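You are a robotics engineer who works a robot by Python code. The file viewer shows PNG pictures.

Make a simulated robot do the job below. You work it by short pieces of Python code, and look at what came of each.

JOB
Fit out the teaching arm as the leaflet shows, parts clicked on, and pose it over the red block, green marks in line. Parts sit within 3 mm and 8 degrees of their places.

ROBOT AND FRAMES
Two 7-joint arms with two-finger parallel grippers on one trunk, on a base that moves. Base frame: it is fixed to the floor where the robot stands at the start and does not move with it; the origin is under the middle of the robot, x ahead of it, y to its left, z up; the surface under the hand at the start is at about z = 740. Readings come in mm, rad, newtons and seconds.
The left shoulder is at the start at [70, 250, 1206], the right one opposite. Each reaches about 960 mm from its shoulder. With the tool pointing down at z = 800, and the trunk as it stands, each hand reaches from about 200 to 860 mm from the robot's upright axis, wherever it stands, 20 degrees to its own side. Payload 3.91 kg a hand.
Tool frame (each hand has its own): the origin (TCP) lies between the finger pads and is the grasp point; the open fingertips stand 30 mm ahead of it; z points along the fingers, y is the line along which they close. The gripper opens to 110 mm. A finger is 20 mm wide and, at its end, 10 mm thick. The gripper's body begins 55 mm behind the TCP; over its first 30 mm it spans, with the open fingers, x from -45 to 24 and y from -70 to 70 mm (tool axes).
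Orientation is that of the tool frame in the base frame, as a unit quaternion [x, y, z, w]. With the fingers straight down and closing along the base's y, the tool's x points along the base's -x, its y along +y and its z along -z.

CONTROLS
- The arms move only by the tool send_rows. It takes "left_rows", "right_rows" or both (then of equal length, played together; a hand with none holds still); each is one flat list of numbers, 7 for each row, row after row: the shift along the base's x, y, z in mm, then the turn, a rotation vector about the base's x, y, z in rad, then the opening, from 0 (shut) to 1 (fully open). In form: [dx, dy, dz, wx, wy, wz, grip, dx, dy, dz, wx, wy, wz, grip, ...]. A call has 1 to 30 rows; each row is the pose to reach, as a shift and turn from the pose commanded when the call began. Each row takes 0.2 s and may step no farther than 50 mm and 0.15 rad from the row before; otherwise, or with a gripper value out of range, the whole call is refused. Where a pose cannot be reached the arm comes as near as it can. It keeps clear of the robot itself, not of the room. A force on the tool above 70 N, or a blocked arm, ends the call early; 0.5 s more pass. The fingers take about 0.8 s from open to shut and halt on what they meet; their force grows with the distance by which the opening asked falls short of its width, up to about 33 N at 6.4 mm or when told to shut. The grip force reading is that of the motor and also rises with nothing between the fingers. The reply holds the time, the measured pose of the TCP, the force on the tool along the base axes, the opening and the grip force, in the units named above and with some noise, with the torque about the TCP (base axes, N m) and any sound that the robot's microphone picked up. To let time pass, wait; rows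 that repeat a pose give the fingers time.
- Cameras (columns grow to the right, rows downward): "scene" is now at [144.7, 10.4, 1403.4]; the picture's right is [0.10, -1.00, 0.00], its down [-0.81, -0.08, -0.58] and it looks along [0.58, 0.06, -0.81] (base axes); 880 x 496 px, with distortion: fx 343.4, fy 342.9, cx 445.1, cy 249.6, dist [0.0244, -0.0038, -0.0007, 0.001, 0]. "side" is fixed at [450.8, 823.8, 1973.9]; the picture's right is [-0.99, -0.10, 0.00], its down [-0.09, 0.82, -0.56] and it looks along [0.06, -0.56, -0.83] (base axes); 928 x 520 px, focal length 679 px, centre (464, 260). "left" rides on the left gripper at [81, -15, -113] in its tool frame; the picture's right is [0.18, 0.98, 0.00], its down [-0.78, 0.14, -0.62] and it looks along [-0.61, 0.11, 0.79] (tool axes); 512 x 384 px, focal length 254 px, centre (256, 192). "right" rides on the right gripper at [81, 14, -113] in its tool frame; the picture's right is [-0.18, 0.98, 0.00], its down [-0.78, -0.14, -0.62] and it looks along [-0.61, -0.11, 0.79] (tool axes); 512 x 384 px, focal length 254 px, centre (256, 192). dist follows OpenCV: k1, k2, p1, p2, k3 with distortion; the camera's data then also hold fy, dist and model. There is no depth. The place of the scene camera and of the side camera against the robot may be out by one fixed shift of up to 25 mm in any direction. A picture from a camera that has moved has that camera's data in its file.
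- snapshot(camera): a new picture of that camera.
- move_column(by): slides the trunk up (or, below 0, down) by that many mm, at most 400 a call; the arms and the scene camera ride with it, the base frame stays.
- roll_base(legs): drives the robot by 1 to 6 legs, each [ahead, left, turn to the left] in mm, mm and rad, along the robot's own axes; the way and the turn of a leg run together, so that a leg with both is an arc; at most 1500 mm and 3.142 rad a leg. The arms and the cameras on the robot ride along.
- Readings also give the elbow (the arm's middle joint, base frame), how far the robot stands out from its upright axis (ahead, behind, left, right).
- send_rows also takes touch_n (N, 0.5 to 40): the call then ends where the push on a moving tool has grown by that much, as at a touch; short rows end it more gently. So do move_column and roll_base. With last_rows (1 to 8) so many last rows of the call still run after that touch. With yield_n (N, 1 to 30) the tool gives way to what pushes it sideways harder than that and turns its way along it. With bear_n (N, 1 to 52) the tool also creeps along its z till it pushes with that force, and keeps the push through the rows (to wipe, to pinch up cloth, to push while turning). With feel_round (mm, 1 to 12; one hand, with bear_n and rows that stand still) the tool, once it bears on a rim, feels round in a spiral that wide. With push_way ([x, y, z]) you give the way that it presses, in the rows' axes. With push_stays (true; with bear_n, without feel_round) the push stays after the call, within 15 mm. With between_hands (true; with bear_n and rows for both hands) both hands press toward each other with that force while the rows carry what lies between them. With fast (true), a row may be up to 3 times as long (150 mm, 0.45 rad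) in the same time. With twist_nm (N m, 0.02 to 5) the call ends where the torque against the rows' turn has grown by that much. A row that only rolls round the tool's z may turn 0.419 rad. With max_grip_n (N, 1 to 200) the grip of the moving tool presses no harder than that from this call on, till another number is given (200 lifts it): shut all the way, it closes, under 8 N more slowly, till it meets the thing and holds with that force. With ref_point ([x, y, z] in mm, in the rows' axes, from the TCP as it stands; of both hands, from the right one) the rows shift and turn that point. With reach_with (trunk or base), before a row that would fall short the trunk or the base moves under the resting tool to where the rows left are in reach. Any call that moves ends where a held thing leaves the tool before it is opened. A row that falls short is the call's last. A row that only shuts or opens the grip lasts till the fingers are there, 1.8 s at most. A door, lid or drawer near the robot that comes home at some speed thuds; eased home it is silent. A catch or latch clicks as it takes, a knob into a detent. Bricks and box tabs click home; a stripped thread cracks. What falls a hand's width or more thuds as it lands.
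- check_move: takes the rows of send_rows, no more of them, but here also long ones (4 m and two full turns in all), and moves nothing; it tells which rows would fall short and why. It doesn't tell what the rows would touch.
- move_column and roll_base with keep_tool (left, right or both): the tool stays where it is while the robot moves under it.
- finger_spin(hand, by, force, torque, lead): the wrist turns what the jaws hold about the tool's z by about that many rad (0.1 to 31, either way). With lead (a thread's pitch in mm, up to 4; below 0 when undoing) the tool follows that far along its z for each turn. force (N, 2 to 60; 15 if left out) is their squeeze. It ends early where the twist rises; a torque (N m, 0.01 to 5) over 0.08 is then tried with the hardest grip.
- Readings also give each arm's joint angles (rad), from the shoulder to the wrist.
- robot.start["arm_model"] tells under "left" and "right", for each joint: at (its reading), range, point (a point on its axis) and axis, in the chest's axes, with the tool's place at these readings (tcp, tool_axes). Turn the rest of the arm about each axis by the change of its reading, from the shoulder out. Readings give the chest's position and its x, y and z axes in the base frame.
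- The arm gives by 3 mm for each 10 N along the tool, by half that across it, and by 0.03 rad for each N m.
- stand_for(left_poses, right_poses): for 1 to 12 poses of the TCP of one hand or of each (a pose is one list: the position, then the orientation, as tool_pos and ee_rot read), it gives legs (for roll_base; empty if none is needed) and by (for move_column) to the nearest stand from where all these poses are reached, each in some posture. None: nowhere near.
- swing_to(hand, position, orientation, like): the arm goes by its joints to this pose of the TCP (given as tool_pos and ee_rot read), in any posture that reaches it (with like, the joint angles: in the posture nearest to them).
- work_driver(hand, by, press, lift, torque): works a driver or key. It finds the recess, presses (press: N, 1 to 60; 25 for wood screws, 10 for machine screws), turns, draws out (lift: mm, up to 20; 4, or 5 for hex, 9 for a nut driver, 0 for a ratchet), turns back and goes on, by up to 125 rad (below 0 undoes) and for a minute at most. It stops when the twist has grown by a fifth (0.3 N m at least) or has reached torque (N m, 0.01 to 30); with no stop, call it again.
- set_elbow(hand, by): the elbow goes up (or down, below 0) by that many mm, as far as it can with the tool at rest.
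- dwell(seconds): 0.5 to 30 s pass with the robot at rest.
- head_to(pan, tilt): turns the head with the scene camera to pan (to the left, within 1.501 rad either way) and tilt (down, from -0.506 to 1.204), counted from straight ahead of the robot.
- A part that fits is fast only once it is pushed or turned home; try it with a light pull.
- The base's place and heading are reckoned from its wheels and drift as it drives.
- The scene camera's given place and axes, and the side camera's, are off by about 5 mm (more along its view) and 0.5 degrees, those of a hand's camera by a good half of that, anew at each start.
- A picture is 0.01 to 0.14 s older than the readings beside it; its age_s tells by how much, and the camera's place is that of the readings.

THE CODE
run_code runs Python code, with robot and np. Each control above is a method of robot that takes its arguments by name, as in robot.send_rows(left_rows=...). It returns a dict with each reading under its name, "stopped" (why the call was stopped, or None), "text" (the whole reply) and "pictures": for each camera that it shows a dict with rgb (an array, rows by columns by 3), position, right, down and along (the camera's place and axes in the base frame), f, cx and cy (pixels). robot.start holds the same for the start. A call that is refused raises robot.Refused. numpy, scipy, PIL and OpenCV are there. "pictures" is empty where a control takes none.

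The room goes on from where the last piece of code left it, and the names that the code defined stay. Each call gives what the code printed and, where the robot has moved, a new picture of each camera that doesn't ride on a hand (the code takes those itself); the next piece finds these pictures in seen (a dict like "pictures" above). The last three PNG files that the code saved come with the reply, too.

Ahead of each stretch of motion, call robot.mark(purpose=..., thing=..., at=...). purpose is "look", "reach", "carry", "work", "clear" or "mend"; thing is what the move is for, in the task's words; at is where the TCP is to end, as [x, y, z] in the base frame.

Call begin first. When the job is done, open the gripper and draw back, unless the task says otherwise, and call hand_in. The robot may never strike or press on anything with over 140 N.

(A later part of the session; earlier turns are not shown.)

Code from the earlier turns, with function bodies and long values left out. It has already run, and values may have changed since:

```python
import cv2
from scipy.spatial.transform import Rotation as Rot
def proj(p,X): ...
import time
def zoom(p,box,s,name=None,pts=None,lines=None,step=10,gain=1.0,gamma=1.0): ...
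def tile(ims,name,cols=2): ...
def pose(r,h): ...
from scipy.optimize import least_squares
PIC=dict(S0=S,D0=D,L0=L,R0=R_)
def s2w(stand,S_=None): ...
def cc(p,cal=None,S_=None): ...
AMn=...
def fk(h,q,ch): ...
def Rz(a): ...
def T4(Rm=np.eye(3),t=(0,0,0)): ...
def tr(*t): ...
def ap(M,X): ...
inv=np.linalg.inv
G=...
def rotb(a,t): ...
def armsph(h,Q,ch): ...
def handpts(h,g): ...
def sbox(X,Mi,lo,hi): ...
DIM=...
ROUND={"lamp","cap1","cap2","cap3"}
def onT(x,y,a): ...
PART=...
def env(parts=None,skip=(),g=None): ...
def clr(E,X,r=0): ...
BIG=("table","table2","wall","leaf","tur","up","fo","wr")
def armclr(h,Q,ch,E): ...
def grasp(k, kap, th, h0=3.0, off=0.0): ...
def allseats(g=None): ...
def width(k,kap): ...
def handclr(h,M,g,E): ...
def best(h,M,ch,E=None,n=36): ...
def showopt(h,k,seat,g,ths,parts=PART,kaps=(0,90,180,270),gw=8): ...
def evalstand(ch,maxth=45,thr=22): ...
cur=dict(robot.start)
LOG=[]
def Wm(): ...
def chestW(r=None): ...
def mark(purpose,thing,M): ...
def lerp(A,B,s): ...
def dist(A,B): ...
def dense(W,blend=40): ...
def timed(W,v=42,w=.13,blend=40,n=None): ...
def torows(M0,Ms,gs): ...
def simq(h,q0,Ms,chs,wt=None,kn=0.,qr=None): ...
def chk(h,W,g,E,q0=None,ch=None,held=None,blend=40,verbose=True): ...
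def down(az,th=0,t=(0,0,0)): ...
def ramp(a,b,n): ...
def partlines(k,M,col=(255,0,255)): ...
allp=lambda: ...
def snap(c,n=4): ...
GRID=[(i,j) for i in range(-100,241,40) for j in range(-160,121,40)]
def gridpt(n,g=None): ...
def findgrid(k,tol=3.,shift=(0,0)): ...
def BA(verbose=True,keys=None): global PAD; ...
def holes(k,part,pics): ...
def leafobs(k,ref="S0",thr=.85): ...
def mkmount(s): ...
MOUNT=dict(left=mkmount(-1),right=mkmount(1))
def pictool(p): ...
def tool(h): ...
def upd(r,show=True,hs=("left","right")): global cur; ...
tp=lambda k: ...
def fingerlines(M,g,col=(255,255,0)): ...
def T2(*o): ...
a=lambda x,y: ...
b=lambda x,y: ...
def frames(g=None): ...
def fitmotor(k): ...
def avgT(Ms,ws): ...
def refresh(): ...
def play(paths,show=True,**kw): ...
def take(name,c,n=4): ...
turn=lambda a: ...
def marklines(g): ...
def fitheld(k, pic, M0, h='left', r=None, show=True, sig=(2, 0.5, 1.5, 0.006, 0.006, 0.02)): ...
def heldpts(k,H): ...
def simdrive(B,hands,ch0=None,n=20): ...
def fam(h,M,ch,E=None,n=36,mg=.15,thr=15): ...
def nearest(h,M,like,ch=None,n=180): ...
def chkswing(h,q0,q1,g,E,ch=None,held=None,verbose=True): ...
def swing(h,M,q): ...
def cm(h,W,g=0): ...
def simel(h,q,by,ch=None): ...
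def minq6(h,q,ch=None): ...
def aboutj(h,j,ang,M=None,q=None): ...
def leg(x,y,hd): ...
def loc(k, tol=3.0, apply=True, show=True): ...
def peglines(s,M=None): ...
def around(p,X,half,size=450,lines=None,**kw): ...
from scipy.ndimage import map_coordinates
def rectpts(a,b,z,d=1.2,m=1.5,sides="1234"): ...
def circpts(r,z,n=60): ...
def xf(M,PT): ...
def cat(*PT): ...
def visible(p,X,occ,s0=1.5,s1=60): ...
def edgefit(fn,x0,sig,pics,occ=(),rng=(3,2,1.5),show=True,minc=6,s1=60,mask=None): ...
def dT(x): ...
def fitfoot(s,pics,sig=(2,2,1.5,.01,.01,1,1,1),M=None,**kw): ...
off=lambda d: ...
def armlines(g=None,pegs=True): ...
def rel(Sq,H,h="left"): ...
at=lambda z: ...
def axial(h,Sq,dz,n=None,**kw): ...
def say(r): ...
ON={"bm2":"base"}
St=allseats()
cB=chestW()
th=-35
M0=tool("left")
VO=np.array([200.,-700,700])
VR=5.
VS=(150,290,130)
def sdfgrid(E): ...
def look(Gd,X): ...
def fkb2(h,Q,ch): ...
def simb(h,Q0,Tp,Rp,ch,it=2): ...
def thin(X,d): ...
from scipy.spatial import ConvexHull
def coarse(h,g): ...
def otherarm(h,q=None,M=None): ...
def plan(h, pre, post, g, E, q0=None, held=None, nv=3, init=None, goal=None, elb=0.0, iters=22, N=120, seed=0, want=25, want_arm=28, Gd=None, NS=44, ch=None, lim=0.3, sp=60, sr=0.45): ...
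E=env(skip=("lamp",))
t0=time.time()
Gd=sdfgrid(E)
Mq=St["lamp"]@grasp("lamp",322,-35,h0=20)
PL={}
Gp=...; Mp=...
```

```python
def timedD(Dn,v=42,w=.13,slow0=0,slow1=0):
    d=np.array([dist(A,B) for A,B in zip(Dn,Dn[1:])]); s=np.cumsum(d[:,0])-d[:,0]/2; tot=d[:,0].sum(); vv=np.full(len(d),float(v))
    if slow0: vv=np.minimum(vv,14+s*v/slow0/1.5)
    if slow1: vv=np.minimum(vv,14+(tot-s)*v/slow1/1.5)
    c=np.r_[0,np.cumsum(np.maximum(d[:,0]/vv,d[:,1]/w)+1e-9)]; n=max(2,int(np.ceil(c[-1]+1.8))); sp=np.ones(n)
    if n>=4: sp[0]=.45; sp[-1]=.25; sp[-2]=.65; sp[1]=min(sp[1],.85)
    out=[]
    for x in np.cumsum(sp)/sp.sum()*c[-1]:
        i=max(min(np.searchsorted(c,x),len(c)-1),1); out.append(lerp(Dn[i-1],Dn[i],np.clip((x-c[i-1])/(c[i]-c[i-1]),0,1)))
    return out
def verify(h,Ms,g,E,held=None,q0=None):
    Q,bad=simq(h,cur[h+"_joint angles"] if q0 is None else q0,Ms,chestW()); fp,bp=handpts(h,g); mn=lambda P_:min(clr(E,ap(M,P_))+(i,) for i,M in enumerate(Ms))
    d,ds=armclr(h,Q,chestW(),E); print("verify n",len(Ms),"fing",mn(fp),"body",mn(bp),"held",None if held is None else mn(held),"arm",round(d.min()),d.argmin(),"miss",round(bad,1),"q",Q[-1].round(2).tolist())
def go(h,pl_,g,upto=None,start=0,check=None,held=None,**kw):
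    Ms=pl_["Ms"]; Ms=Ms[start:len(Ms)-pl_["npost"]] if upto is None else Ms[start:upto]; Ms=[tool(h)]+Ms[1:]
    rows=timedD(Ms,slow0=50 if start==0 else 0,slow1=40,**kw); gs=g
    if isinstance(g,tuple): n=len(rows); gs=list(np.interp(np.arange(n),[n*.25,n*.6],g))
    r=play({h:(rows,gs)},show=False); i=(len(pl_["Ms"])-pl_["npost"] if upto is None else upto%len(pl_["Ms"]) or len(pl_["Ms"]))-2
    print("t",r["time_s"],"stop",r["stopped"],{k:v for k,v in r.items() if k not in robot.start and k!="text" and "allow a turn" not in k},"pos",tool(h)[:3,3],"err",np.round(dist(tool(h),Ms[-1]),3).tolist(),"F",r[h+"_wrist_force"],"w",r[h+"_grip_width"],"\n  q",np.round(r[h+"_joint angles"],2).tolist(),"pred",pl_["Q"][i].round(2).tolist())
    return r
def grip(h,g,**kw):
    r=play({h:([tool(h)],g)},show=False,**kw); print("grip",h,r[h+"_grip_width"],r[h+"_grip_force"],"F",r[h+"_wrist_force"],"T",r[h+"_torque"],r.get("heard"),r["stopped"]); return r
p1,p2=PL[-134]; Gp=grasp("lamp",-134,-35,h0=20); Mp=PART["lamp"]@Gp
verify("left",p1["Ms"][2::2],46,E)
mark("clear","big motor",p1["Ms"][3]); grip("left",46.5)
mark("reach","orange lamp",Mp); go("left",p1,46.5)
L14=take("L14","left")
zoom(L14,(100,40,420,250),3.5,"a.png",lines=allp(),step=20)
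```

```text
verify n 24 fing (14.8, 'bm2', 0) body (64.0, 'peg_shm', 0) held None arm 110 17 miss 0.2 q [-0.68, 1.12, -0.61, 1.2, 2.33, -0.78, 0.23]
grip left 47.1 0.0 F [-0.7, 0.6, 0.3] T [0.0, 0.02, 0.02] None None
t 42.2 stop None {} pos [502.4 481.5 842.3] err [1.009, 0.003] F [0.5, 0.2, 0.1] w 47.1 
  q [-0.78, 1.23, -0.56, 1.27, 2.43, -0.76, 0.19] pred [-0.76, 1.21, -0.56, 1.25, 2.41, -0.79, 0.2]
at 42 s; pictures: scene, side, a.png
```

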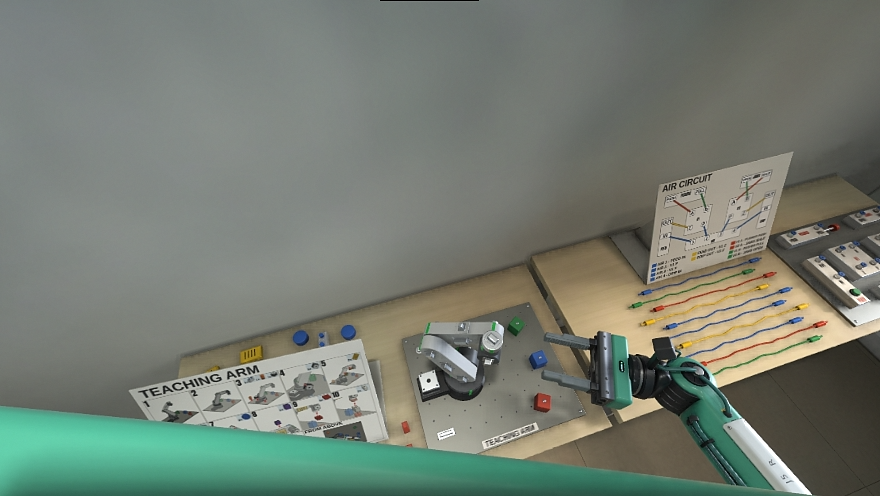

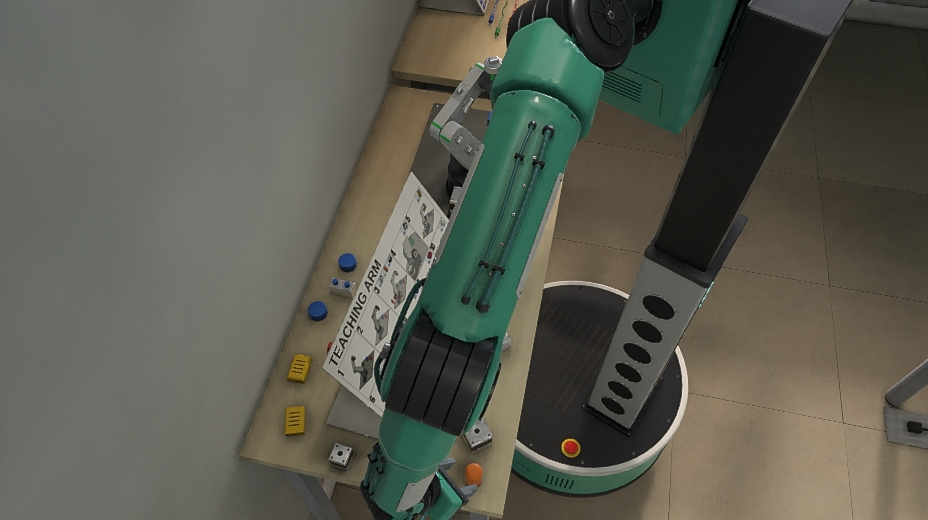

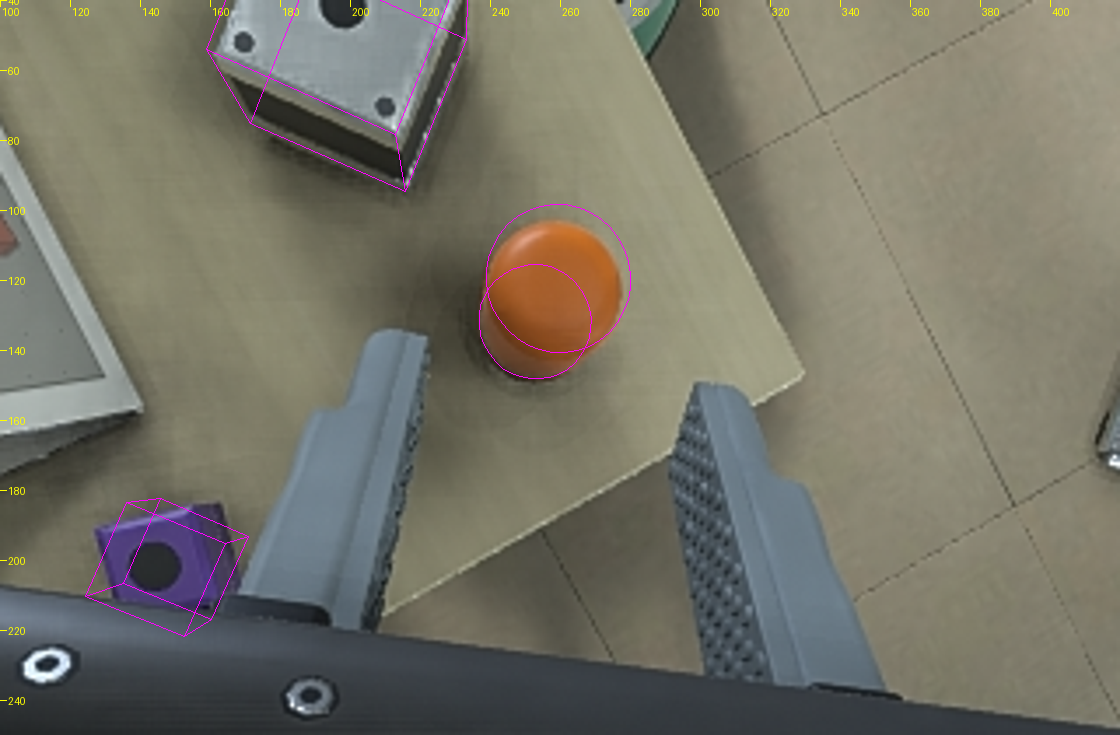

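```python
def cloud(k,d=None):
    d=DIM[k] if d is None else d
    if k=="lamp": return np.concatenate([circpts(d[0]/2,0,72)[0]]+[circpts(d[0]/2-7+7*np.cos(a),d[2]-7+7*np.sin(a),72)[0] for a in np.linspace(0,1.57,6)])
    if k in ROUND: return np.concatenate([circpts(d[0]/2,z,72)[0] for z in(0,d[2]-1)]+[circpts(d[0]/2-1,d[2],72)[0]])
    return np.array([[x*d[0]/2,y*d[1]/2,z] for x in(-1,1) for y in(-1,1) for z in(0,d[2])])
def fingerocc(M,g):
    Mi=inv(M); return [lambda Y,s=s:sbox(Y,Mi,(-11.5,min(s*(g/2-.3),s*(g/2+16)),-70),(11.5,max(s*(g/2-.3),s*(g/2+16)),31)) for s in(1,-1)]+[lambda Y:sbox(Y,Mi,(-26,-65,-103),(26,65,-53))]
def fitsil(k,pics,M0,sig=(2,2,.3,.01,.01,3),dsig=(.01,.01,.01),occ=(),cl=None,rng=(3,2,1.5),**kw):
    # fits pose (and size) of a convex part to its outline; one hull for each picture
    d0=np.array(DIM[k],float); cl=cl or (lambda d:cloud(k,d)); x=np.zeros(9)
    for it in range(2):
        ed=[]
        for ip,p in enumerate(pics):
            C=cl(d0+x[6:]); q=proj(p,ap(M0@dT(x),C)); v=ConvexHull(q).vertices
            for a_,b_ in zip(v,np.roll(v,-1)):
                n=int(np.linalg.norm(q[a_]-q[b_])/1.3)
                ed+=[(a_,b_,s,ip) for s in (np.linspace(0,1,n+4)[2:-2] if n>5 else [.5])]
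        ed=np.array(ed); ia,ib,s_,ip=ed[:,0].astype(int),ed[:,1].astype(int),ed[:,2:3],ed[:,3]
        def fn(x):
            dd=d0+x[6:]; dd[1]=dd[0] if k in ROUND else dd[1]; C=ap(M0@dT(x),cl(dd)); t=C[ib]-C[ia]; return C[ia]+t*s_,t/np.linalg.norm(t,axis=1)[:,None]
        ids=[id(p) for p in pics]
        xx=edgefit(lambda y:fn(y),x if it==0 else x,list(sig)+list(dsig),pics,occ,rng=rng if it==0 else rng[-1:],mask=lambda p,X:ip==ids.index(id(p)),show=(it==1),s1=140,**kw); x=xx
    return M0@dT(x),d0+x[6:]
L0_,S0_,D0_=[cc(PIC[k]) for k in("L0","S0","D0")]
M,d=fitsil("lamp",[L14,L0_,S0_,D0_],PART["lamp"],sig=(2,2,.3,.01,.01,.01),dsig=(1,.01,2)); print(M[:3,3],d)
PART["lamp"]=M
PART["pur"]=onT(583.5,445.9,68)
M,d=fitsil("pur",[L14,L0_,S0_,D0_,cc(PIC["L2"])],PART["pur"],sig=(2,2,.3,.01,.01,8),dsig=(1,1,1)); print(M[:3,3],d); PART["pur"]=M
tile([around(p,PART[k][:3,3]+[0,0,20],45,400,lines=partlines(k,PART[k])) for k in("lamp","pur") for p in(L14,L0_,S0_,D0_)],"a.png",4)
```

```text
edge [1.02, 0.69, -2.02, -0.0, 0.0, 0.0, -0.67, -0.0, 1.06] +- [0.13, 0.14, 0.49, 0.02, 0.02, 0.02, 0.24, 0.02, 0.86] n [90, 86, 99, 86] med 0.24
[473.  450.2 740. ] [29.3 30.  55.1]
edge [-0.12, -1.22, -2.86, 0.0, 0.0, -0.54, -0.45, -0.26, 0.37] +- [0.19, 0.21, 0.34, 0.02, 0.02, 0.9, 0.29, 0.3, 0.41] n [63, 47, 28, 42, 112] med 0.24
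[584.6 445.3 739.1] [23.6 23.7 24.4]
at 42 s; pictures: a.png
```

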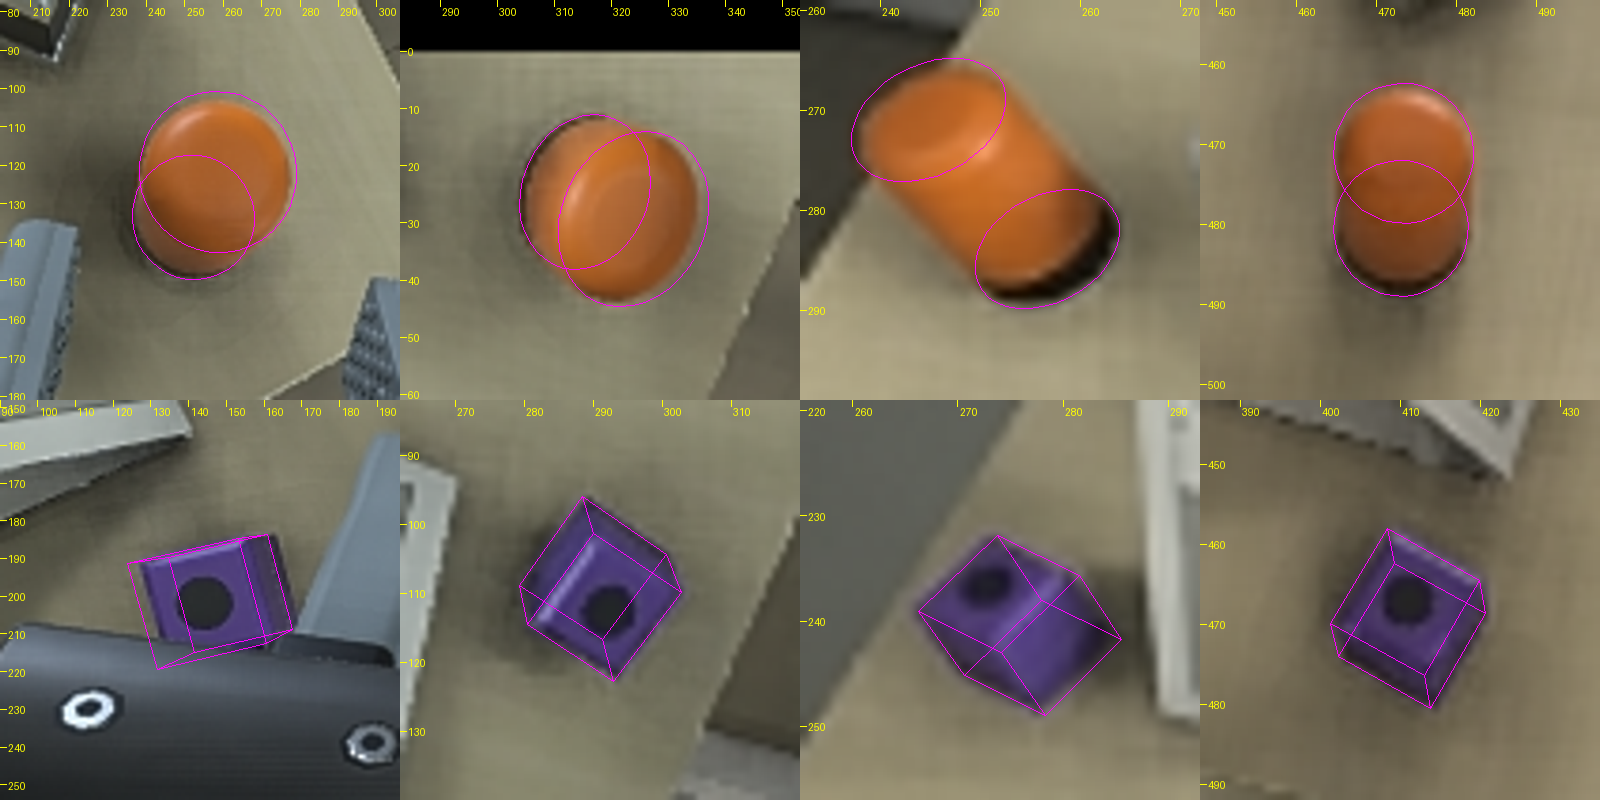

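```python
def edgefit(fn,x0,sig,pics,occ=(),rng=(3,2,1.5),show=True,minc=6,s1=60,mask=None,xp=None):
    x=np.array(x0,float); x0=np.zeros(len(x)) if xp is None else np.array(xp,float); sig=np.array(sig,float); ims=[cv2.GaussianBlur(p["rgb"].astype(np.float32),(0,0),.5) for p in pics]
    for rr in rng:
        X,Tn=fn(x); data=[]
        for p,im in zip(pics,ims):
            q=proj(p,X); t=proj(p,X+.3*Tn)-q; t/=np.linalg.norm(t,axis=1)[:,None]+1e-12; n=np.c_[t[:,1],-t[:,0]]; H,W_=im.shape[:2]
            ok=(q[:,0]>3)&(q[:,0]<W_-3)&(q[:,1]>3)&(q[:,1]<H-3)
            if p["cam"]=="left": ok&=(q[:,1]<192+q[:,0]*.122)|(q[:,0]<55)|(q[:,0]>460)
            if p["cam"]=="right": ok&=(q[:,1]<262-q[:,0]*.122)|(q[:,0]<55)|(q[:,0]>465)
            if mask is not None: ok&=mask(p,X)
            oc=list(occ)+(fingerocc(s2wT(p["stand"])@p["T"][p["cam"]],p["w"][p["cam"]]) if p["cam"] in("left","right") and "T" in p and "w" in p else [])
            if ok.any(): ok[ok]=visible(p,X[ok],oc,s1=min(400,np.linalg.norm(X[0]-p["position"])-20))
            s=np.arange(-rr-.75,rr+.76,.25); pr=0
            for o in(-.7,0,.7):
                Y=q[:,None]+n[:,None]*s[None,:,None]+t[:,None]*o-.5; pr=pr+np.stack([map_coordinates(im[...,c],[Y[...,1],Y[...,0]],order=1,mode="nearest") for c in range(3)],-1)/3
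            g=np.linalg.norm(pr[:,4:]-pr[:,:-4],axis=-1); sm=s[2:-2]; i=(g*np.exp(-.5*(sm/(rr*.8))**2)).argmax(1); ar=np.arange(len(X))
            for _ in range(3): i=np.clip(i,1,len(sm)-2); i=i+np.stack([g[ar,i-1],g[ar,i],g[ar,i+1]],1).argmax(1)-1
            ok&=(i>0)&(i<len(sm)-1); i=np.clip(i,1,len(sm)-2); a_,b_,c_=g[ar,i-1],g[ar,i],g[ar,i+1]; off=sm[i]+.25*np.clip((a_-c_)/(2*(a_-2*b_+c_)-1e-9),-.5,.5); ok&=b_>minc
            data.append((p,ok,q+n*off[:,None],n))
        def res(x):
            X,_=fn(x); return np.concatenate([((proj(p,X[ok])-q[ok])*n[ok]).sum(1) for p,ok,q,n in data if ok.any()])
        def f(x):
            e=res(x)/.5; return np.r_[np.sign(e)*np.sqrt(np.log1p(e*e))*.5,(x-x0)/sig]
        s_=least_squares(f,x,x_scale=sig); x=s_.x
    global LASTE; LASTE=data
    if show: print("edge",np.round(x,2).tolist(),"+-",np.round(np.sqrt(np.diag(np.linalg.pinv(s_.jac.T@s_.jac))),2).tolist(),"n",[int(d[1].sum()) for d in data],"med",round(float(np.median(np.abs(res(x)))),2))
    return x
def s2wT(s): Rz_,t=s2w(s); return T4(Rz_,t)
ZT=740.2; DIM.update(bm1=(42,42,42),bm2=(42,42,42),sm1=(32,32,33.5),sm2=(32,32,33.5),lamp=(29.6,29.6,55.3),pur=(24,24,26))
for k in PART:
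    if k not in ON: PART[k][2,3]=ZT
PART["bm2"]=PART["bm2"]@tr(0,0,-2)
M,d=fitsil("lamp",[L14],PART["lamp"],sig=(2,2,.3,.01,.01,.01)); PART["lamp"]=M
Gp=grasp("lamp",-134,-35,h0=20); Mp=PART["lamp"]@Gp
mark("reach","orange lamp",Mp)
play(dict(left=(timed([tool("left"),Mp],v=24),46.5)),show=False); grip("left",0)
L15=take("L15","left"); M,d=fitsil("lamp",[L15],PART["lamp"],sig=(2,2,.3,.1,.1,.01)); HELD=inv(tool("left"))@M; print(HELD[:3,3],inv(Gp)[:3,3])
around(L15,M[:3,3]+[0,0,30],45,700,name="a.png",lines=partlines("lamp",M));
```

```text
edge [0.04, 0.23, -0.12, -0.0, 0.0, 0.0, -0.0, 0.0, -0.0] +- [0.17, 0.14, 0.29, 0.01, 0.01, 0.01, 0.01, 0.01, 0.01] n [90] med 0.29
grip left 28.2 33.1 F [0.0, -0.9, 0.5] T [0.0, -0.02, -0.01] None None
edge [1.21, -1.08, -0.1, 0.0, 0.01, -0.0, -0.0, 0.0, -0.0] +- [0.18, 0.15, 0.28, 0.1, 0.1, 0.01, 0.01, 0.01, 0.01] n [58] med 0.26
[-21.4  -0.2  47.4] [-21.2   0.   46.6]
at 45 s; pictures: scene, side, a.png
```

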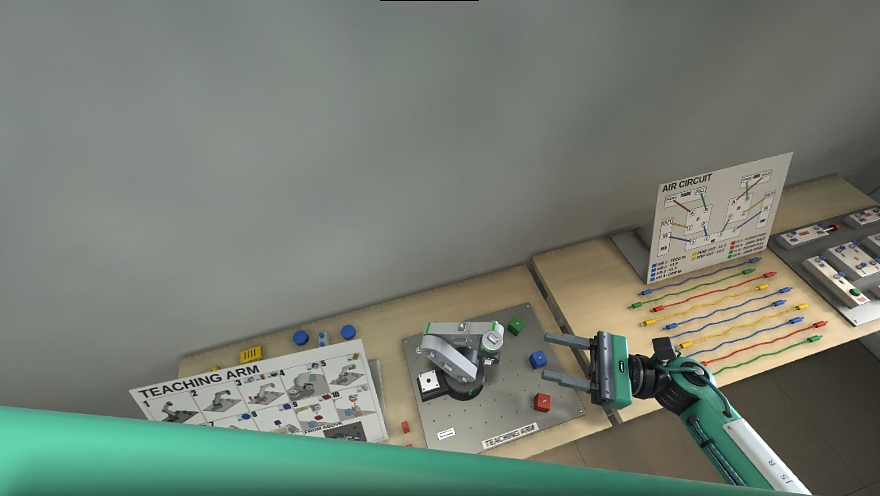

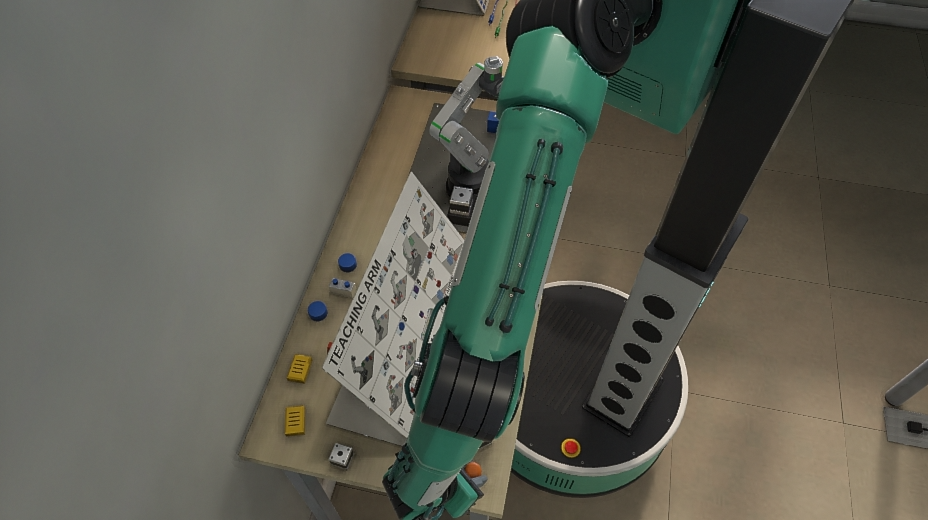

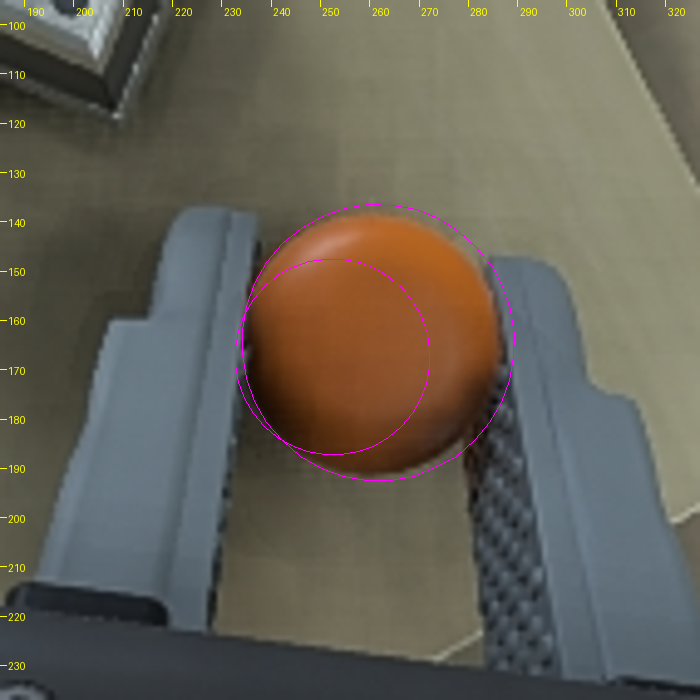

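```python
St=allseats(); Sq=St["lamp"]@T4(Rz(322+134)); Mq=Sq@inv(HELD); M0=tool("left"); hp=heldpts("lamp",HELD)
E=env(skip=("lamp",)); E.update(otherarm("left")); Gd=sdfgrid(E)
p2=plan("left",[M0,tr(0,0,50)@M0],[tr(0,0,70)@Mq,tr(0,0,18)@Mq],30,E,Gd=Gd,held=hp,init=dict(via=[(480,300,950),(540,50,1080),(660,-110,1100)]),iters=35,want=30,want_arm=36)
verify("left",p2["Ms"][3::2],30,E,hp)
```

```text
{'c': 8.0, 'hand': 30, 'short': 0, 'arm': 37, 'armend': 37, 'self': 248, 'lim': 0.3, 'j': 1, 'err': 2.4, 'Lq': 4.4, 'Lt': 919, 'La': 1.4, 'minq6': 0.23} elbow by 0 q [0.71, 0.53, -1.62, 1.22, 1.74, -0.68, 1.65]
verify n 23 fing (26.8, 'leaf', 13) body (20.9, 'leaf', 16) held (29.4, 'bm1', 1) arm 37 19 miss 0.2 q [0.74, 0.58, -1.62, 1.32, 1.7, -0.69, 1.73]
at 45 s; pictures: none, as the robot has not moved
```

```python
def coarse(h,g):
    f,b=handpts(h,g); return np.r_[thin(f[f[:,2]>26],9),thin(f,18),b[ConvexHull(b).vertices][::2],thin(b,19)]
mark("carry","orange lamp",Mq)
go("left",p2,0,upto=len(p2["Ms"]),v=38)
take("L16","left"); L16=loc("L16"); M,d=fitsil("lamp",[L16],tool("left")@HELD,sig=(1,1,.3,.1,.1,.01)); HELD=inv(tool("left"))@M; rel(Sq,HELD)
zoom(L16,(60,0,460,260),3,"a.png",lines=armlines()+partlines("lamp",M),step=20,gamma=.8);
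```

```text
t 51.7 stop None {} pos [ 666.5 -140.3  816.5] err [0.934, 0.003] F [-0.6, 0.6, -0.4] w 28.2 
  q [0.68, 0.55, -1.58, 1.25, 1.7, -0.69, 1.66] pred [0.71, 0.53, -1.62, 1.22, 1.74, -0.68, 1.65]
loc L16 n 9 dx [-0.4 -1.5 -0.4] dr [ 1.  -0.4 -0.1] rms 0.06
edge [0.08, -0.03, -0.09, -0.0, 0.01, -0.0, -0.0, 0.0, -0.0] +- [0.16, 0.14, 0.28, 0.1, 0.1, 0.01, 0.01, 0.01, 0.01] n [60] med 0.23
  in seat [-1.1 -2.4 18.6] [-0.2  0.  -0. ] F [-0.6  0.6 -0.4] T [0.0, -0.01, 0.02]
at 52 s; pictures: scene, side, a.png
```

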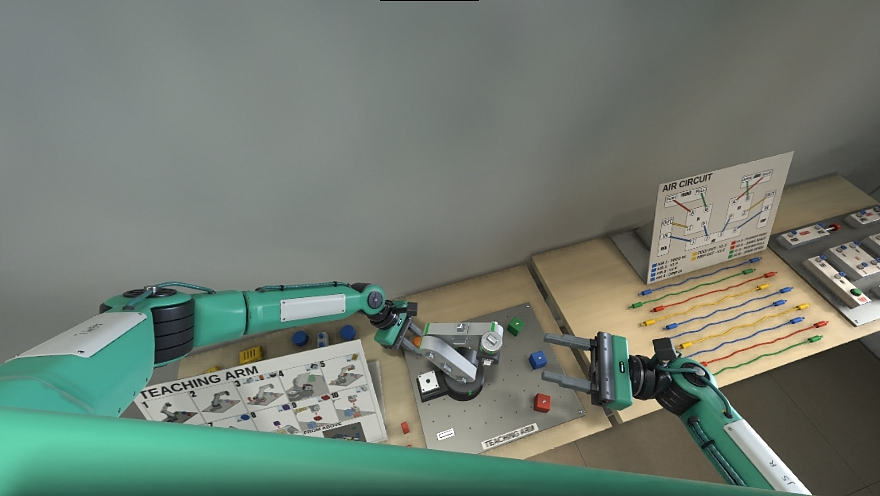

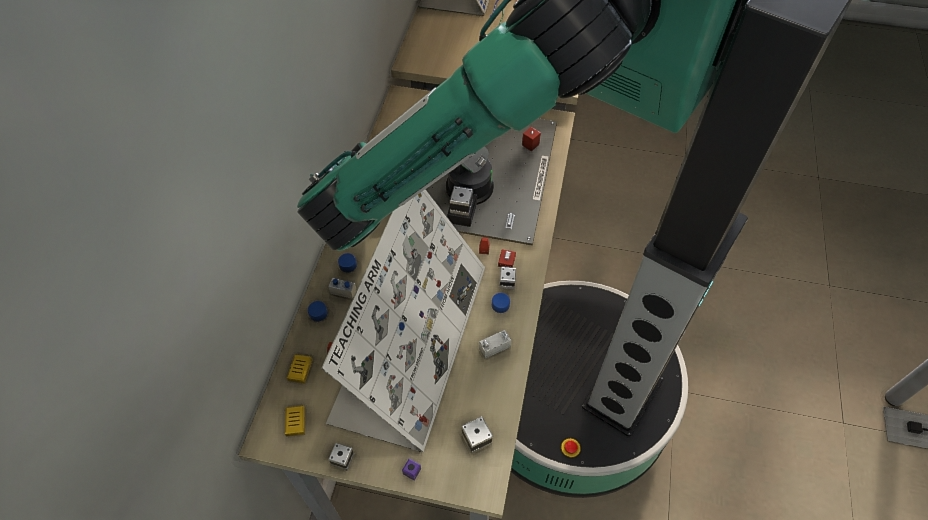

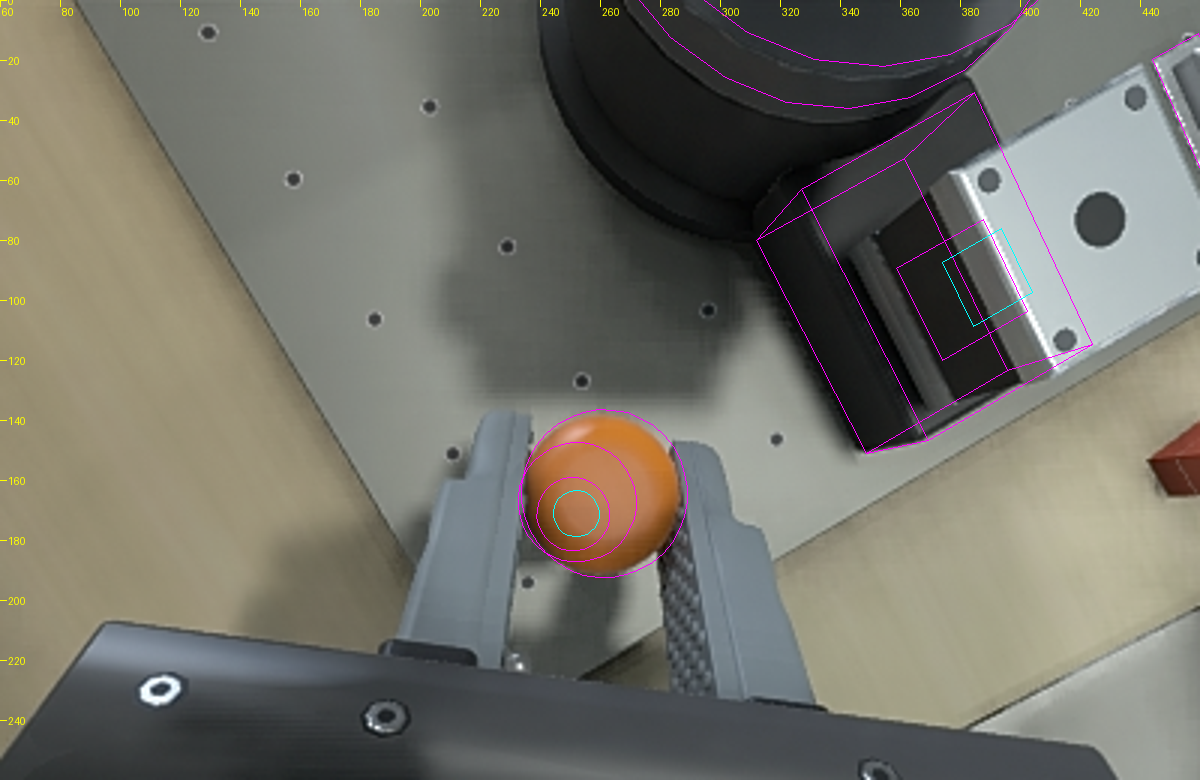

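```python
M,x=fitfoot("lamp",[cc(PIC[k]) for k in("L10","L11","L9","R5","R2")],sig=(2,2,.2,.01,.01,.01,1,1),rng=(2,1.5,1.2))
G["lx"]+=x[0];G["ly"]+=x[1]; Sq=allseats()["lamp"]@T4(Rz(322+134))
def insert(h,Sq,H,name,zs=(14,12,10,8,6,4,2.5,1,0,-1,-2,-3),tn=8):
    at=lambda z:Sq@tr(0,0,z)@inv(H); mark("work",name,at(0))
    r=play({h:([at(z) for z in zs],None)},show=False,touch_n=tn); say(r); rel(Sq,H,h); return r
r=insert("left",Sq,HELD,"orange lamp")
take("L17","left"); loc("L17"); d=rel(Sq,HELD)
if r.get("heard"):
    say(axial("left",Sq,2.)); take("L18","left"); loc("L18"); rel(Sq,HELD)
```

```text
edge [-0.05, -0.06, -0.09, 0.0, 0.0, -0.0, -0.36, 0.0] +- [0.13, 0.21, 0.18, 0.01, 0.01, 0.01, 0.23, 1.0] n [41, 41, 32, 33, 37] med 0.21
t 53.4 heard None stop stopped in row 6 (left hand): the force on the tool changed 
  in seat [ 2.1  3.1 11.1] [ 0.3 -0.1 -0.1] F [ 0.5  0.3 -0.1] T [0.02, 0.03, 0.01]
loc L17 n 1 dx [0. 0. 0.] dr [0. 0. 0.] rms 0.0
  in seat [ 2.1  3.1 11.1] [ 0.3 -0.1 -0.1] F [ 0.5  0.3 -0.1] T [0.02, 0.03, 0.01]
at 53 s; pictures: scene, side
```

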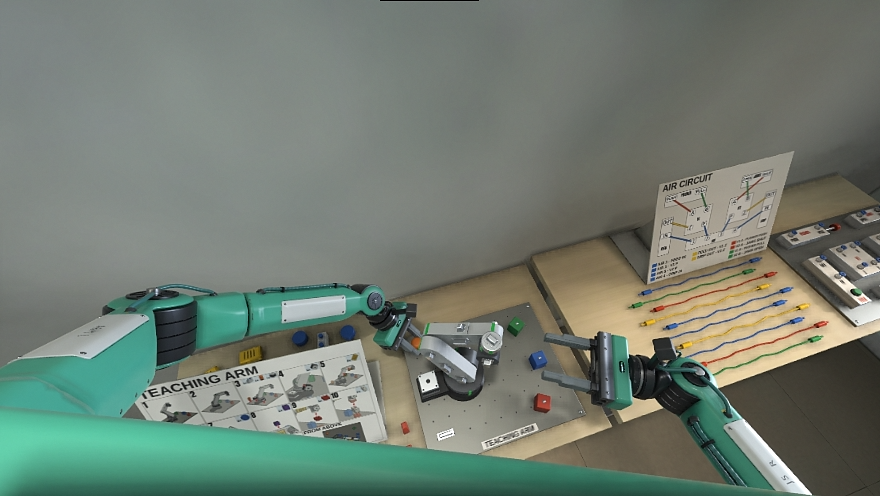

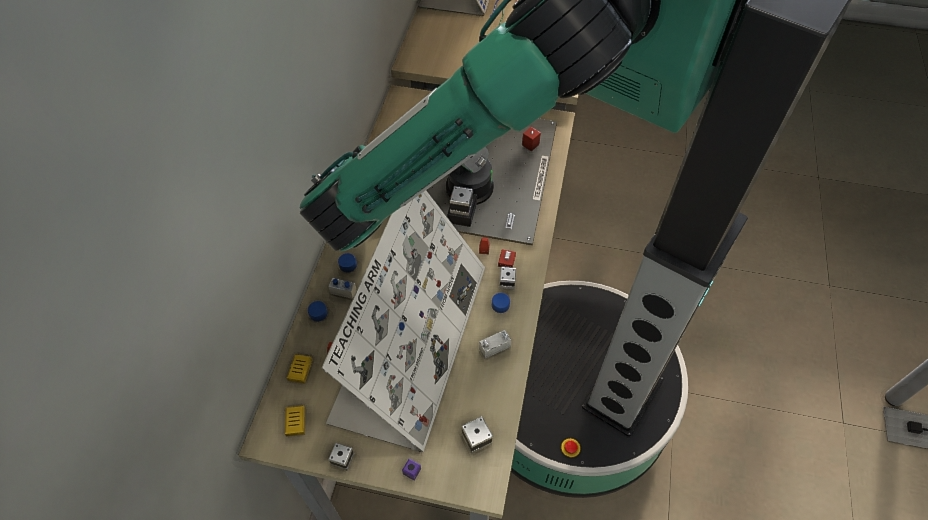

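```python
L17=loc("L17",tol=6.5); M,d=fitsil("lamp",[L17],tool("left")@HELD,sig=(1,1,.3,.1,.1,.01)); rel(Sq,inv(tool("left"))@M)
for k in("L16","L17"): print(k,ap(inv(Sq),(Wm()@PIC[k]["given"]@inv(MOUNT["left"])@HELD)[:3,3]))
for l in LOG[-2:]: t,Rm=pose(l,"left"); print(ap(inv(Sq),(Wm()@T4(Rm,t)@HELD)[:3,3]))
D17=take("D17","side"); S17=take("S17","scene"); S17=loc("S17")
tile([zoom(L17,(160,80,340,230),4,lines=armlines()+partlines("lamp",M),pts=[gridpt(f"g_{i}_{j}") for i,j in GRID],step=20,gamma=.8),around(S17,Sq[:3,3]+[0,0,25],50,600,lines=partlines("lamp",M)+peglines("lamp"),gamma=.8)],"a.png")
```

```text
loc L17 n 8 dx [ 0.1 -2.2  0.1] dr [ 0.8  0.5 -0.6] rms 0.05
edge [-0.02, 0.02, -0.09, -0.0, 0.01, -0.0, -0.0, 0.0, -0.0] +- [0.16, 0.14, 0.28, 0.1, 0.1, 0.01, 0.01, 0.01, 0.01] n [60] med 0.22
  in seat [ 0.5  1.3 10.8] [ 0.2 -0.1 -0. ] F [ 0.5  0.3 -0.1] T [0.02, 0.03, 0.01]
L16 [-0.3 -1.2 19. ]
L17 [ 2.2  2.8 11.3]
[-1.2 -0.9 18. ]
[ 1.9  3.4 11. ]
loc S17 n 23 dx [ 0.3 -0.2  1. ] dr [ 2.4  0.3 -1.1] rms 0.12
at 53 s; pictures: a.png
```

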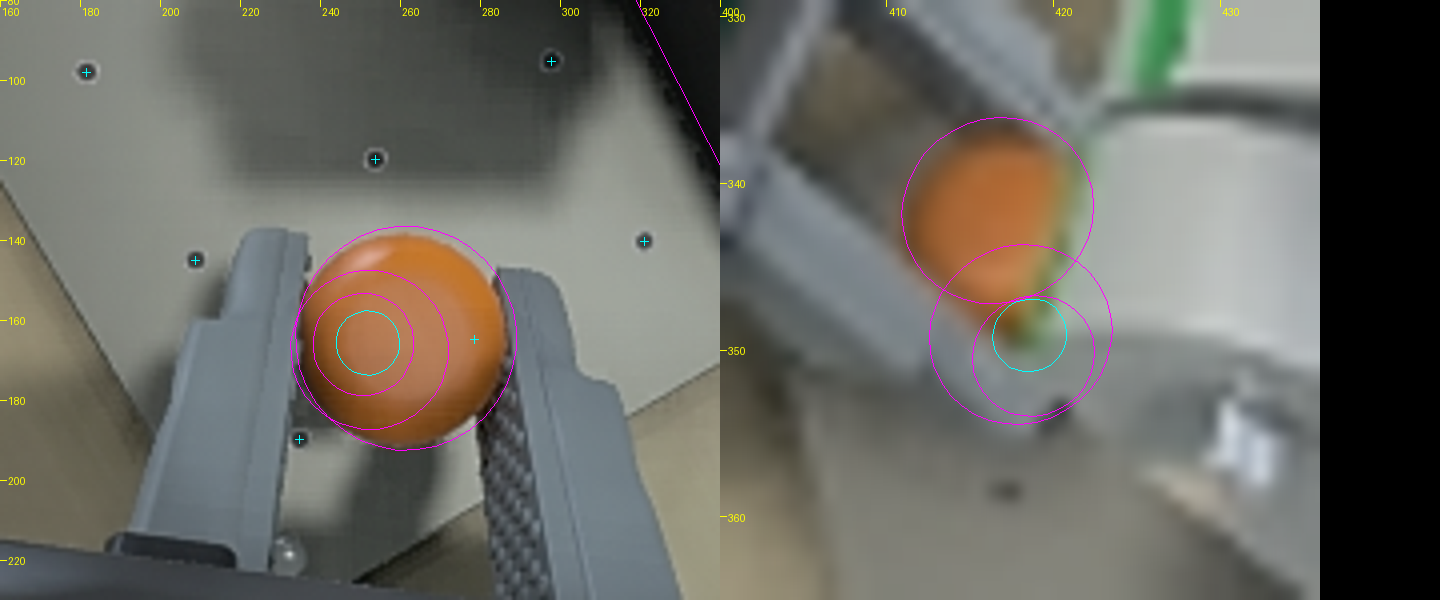

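```python
HELD=inv(tool("left"))@M
at=lambda z:Sq@tr(0,0,z)@inv(HELD); mark("mend","orange lamp",at(0))
play(dict(left=([at(11.6),at(11.6)],0)),show=False)
def look_in(name,k,Sq,h="left",tol=6.5,sig=(1,1,.3,.1,.1,.01)):
    global HELD
    take(name,h); p=loc(name,tol=tol); return rel(Sq,HELD,h)
d=look_in("L18","lamp",Sq)
```

```text
loc L18 n 8 dx [ 0.4 -0.   0.7] dr [-0.3  0.3  0.1] rms 0.04
  in seat [-0.1  1.1 10.8] [-0.   0.1 -0. ] F [ 0.  -0.4 -1.5] T [-0.03, -0.01, 0.01]
at 54 s; pictures: scene, side
```

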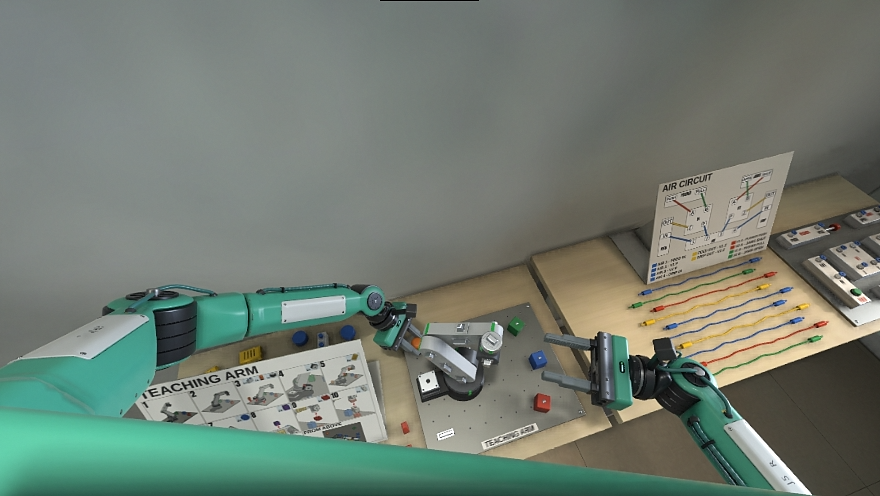

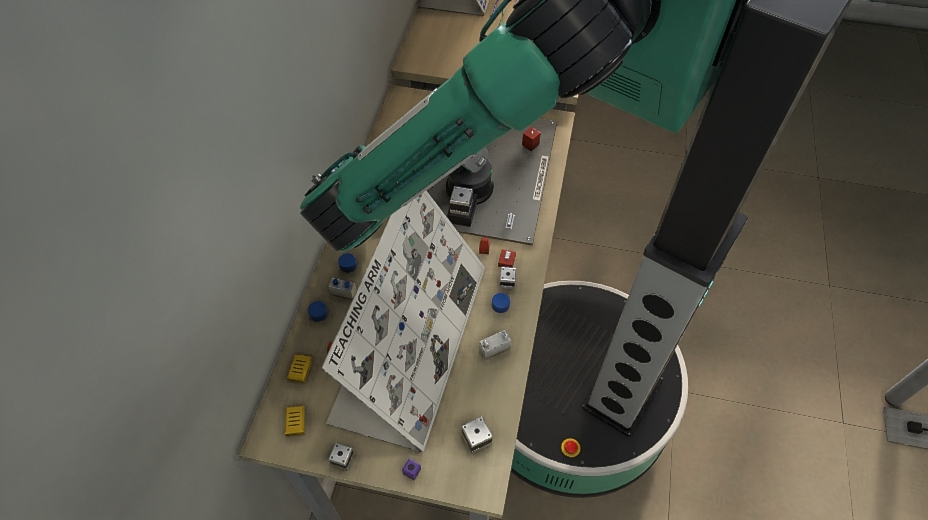

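```python
def feel(h,Sq,bear=10,rad=3,n=3):
    way=-(inv(Wm())@Sq)[:3,2]; r=play({h:([tool(h)]*n,None)},show=False,bear_n=bear,feel_round=rad,push_way=[float(x) for x in way])
    print({k:v for k,v in r.items() if k not in robot.start and k!="text" and "allow a turn" not in k},r["time_s"],r["stopped"]); return r
mark("work","orange lamp",at(0))
r=feel("left",Sq); d=look_in("L19","lamp",Sq)
```

```text
{'left_mean force': [0.46, 1.44, 5.93], 'right_mean force': [0.0, 0.01, 0.06], 'the left tool went since the first touch': [0.6, -1.5, -8.7], 'heard': 'snap', 'stopped in row 3 (left hand)': 'it sank and bears again, or is held from two sides; the commanded pose is now the measured one'} 57.6 stopped in row 3 (left hand): it sank and bears again, or is held from two sides; the commanded pose is now the measured one
loc L19 n 8 dx [ 0.1 -1.7  0.1] dr [ 1.   0.4 -0.7] rms 0.05
  in seat [ 0.8 -0.3  2.1] [-0.3 -0.4  0.1] F [ 1.   0.3 -0.8] T [-0.02, -0.05, 0.02]
at 58 s; pictures: scene, side
```

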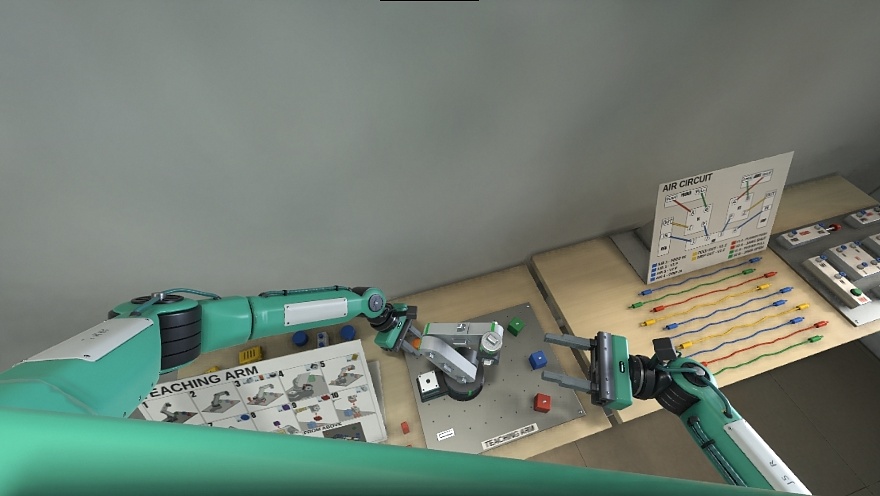

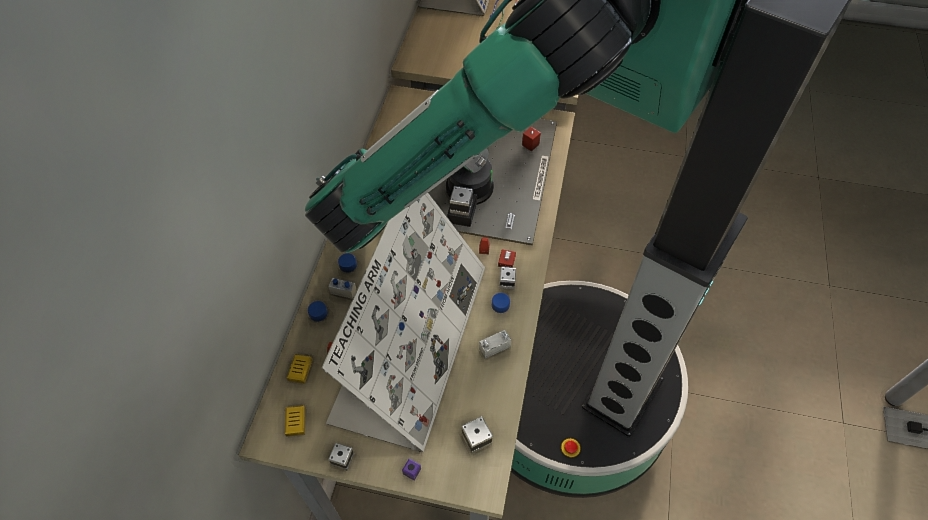

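```python
def pull(h,Sq,name,thing,dz=2.6):
    mark("work",thing,tool(h)); r=axial(h,Sq,dz,n=2); say(r); take(name,h); loc(name,tol=6.5,show=False); return rel(Sq,HELD,h)
pull("left",Sq,"L20","orange lamp")
PART["lamp"]=Sq.copy(); ON["lamp"]="lamp"
S9=loc("S9",apply=False); D2=cc(PIC["D2"]); S17=cc(PIC["S17"])
DIM["sw"]=(50,20,30); PART["sw"]=onT(783,87.5,-6.8)
for k,ps in(("sw",[D2,S9]),("cap1",[D2,S9]),("cap2",[D2,S9]),("y1",[D2,S9]),("y2",[D2])):
    M,d=fitsil(k,ps,PART[k],sig=(2,2,.2,.01,.01,.01 if k in ROUND else 3),dsig=(1,1,1.5),rng=(2,1.5)); print(k,M[:3,3],np.degrees(np.arctan2(M[1,0],M[0,0])).round(1),d); PART[k]=M
tile([around(p,PART[k][:3,3]+[0,0,10],45,350,lines=partlines(k,PART[k]),gamma=.8) for p in(D2,S9) for k in("sw","cap1","cap2","y1","y2")],"a.png",5)
```

```text
t 58.2 heard None stop 
  in seat [ 0.7 -0.3  2.1] [-0.3 -0.4  0.2] F [-0.6  1.1 -6.4] T [-0.05, -0.04, 0.01]
loc S9 n 25 dx [ 0.3 -0.2  1.1] dr [ 2.4  0.1 -1.3] rms 0.24
edge [-1.61, -1.43, -0.02, 0.0, -0.0, 0.41, -0.04, 0.3, -0.54] +- [0.68, 0.49, 0.2, 0.01, 0.01, 1.81, 0.82, 0.76, 1.06] n [48, 28] med 0.32
sw [781.2  86.3 740.2] -6.4 [50.  20.3 29.5]
edge [-0.36, 0.02, -0.0, -0.0, 0.0, -0.0, -0.12, 0.0, 0.08] +- [0.37, 0.36, 0.2, 0.01, 0.01, 0.01, 0.51, 1.0, 0.93] n [74, 74] med 0.12
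cap1 [786.9  17.6 740.2] -0.0 [37.9 38.  18.1]
edge [0.22, -0.87, 0.0, 0.0, -0.0, 0.0, -0.31, 0.0, 0.47] +- [0.36, 0.32, 0.2, 0.01, 0.01, 0.01, 0.5, 1.0, 0.9] n [74, 74] med 0.15
cap2 [823.8 142.6 740.2] 0.0 [37.7 38.  18.5]
edge [-1.19, 0.09, 0.0, 0.0, -0.0, -1.08, 0.61, -0.81, -0.05] +- [0.38, 0.41, 0.2, 0.01, 0.01, 1.19, 0.66, 0.63, 0.99] n [63, 50] med 0.16
y1 [829.6 272.1 740.2] 86.1 [52.6 33.2 12. ]
edge [-1.56, -0.37, 0.01, -0.0, 0.0, 1.35, -0.07, -1.14, -0.5] +- [0.55, 0.44, 0.2, 0.01, 0.01, 1.35, 0.77, 0.67, 1.31] n [68] med 0.42
y2 [813.5 377.5 740.2] 105.1 [51.9 32.9 11.5]
at 58 s; pictures: scene, side, a.png
```

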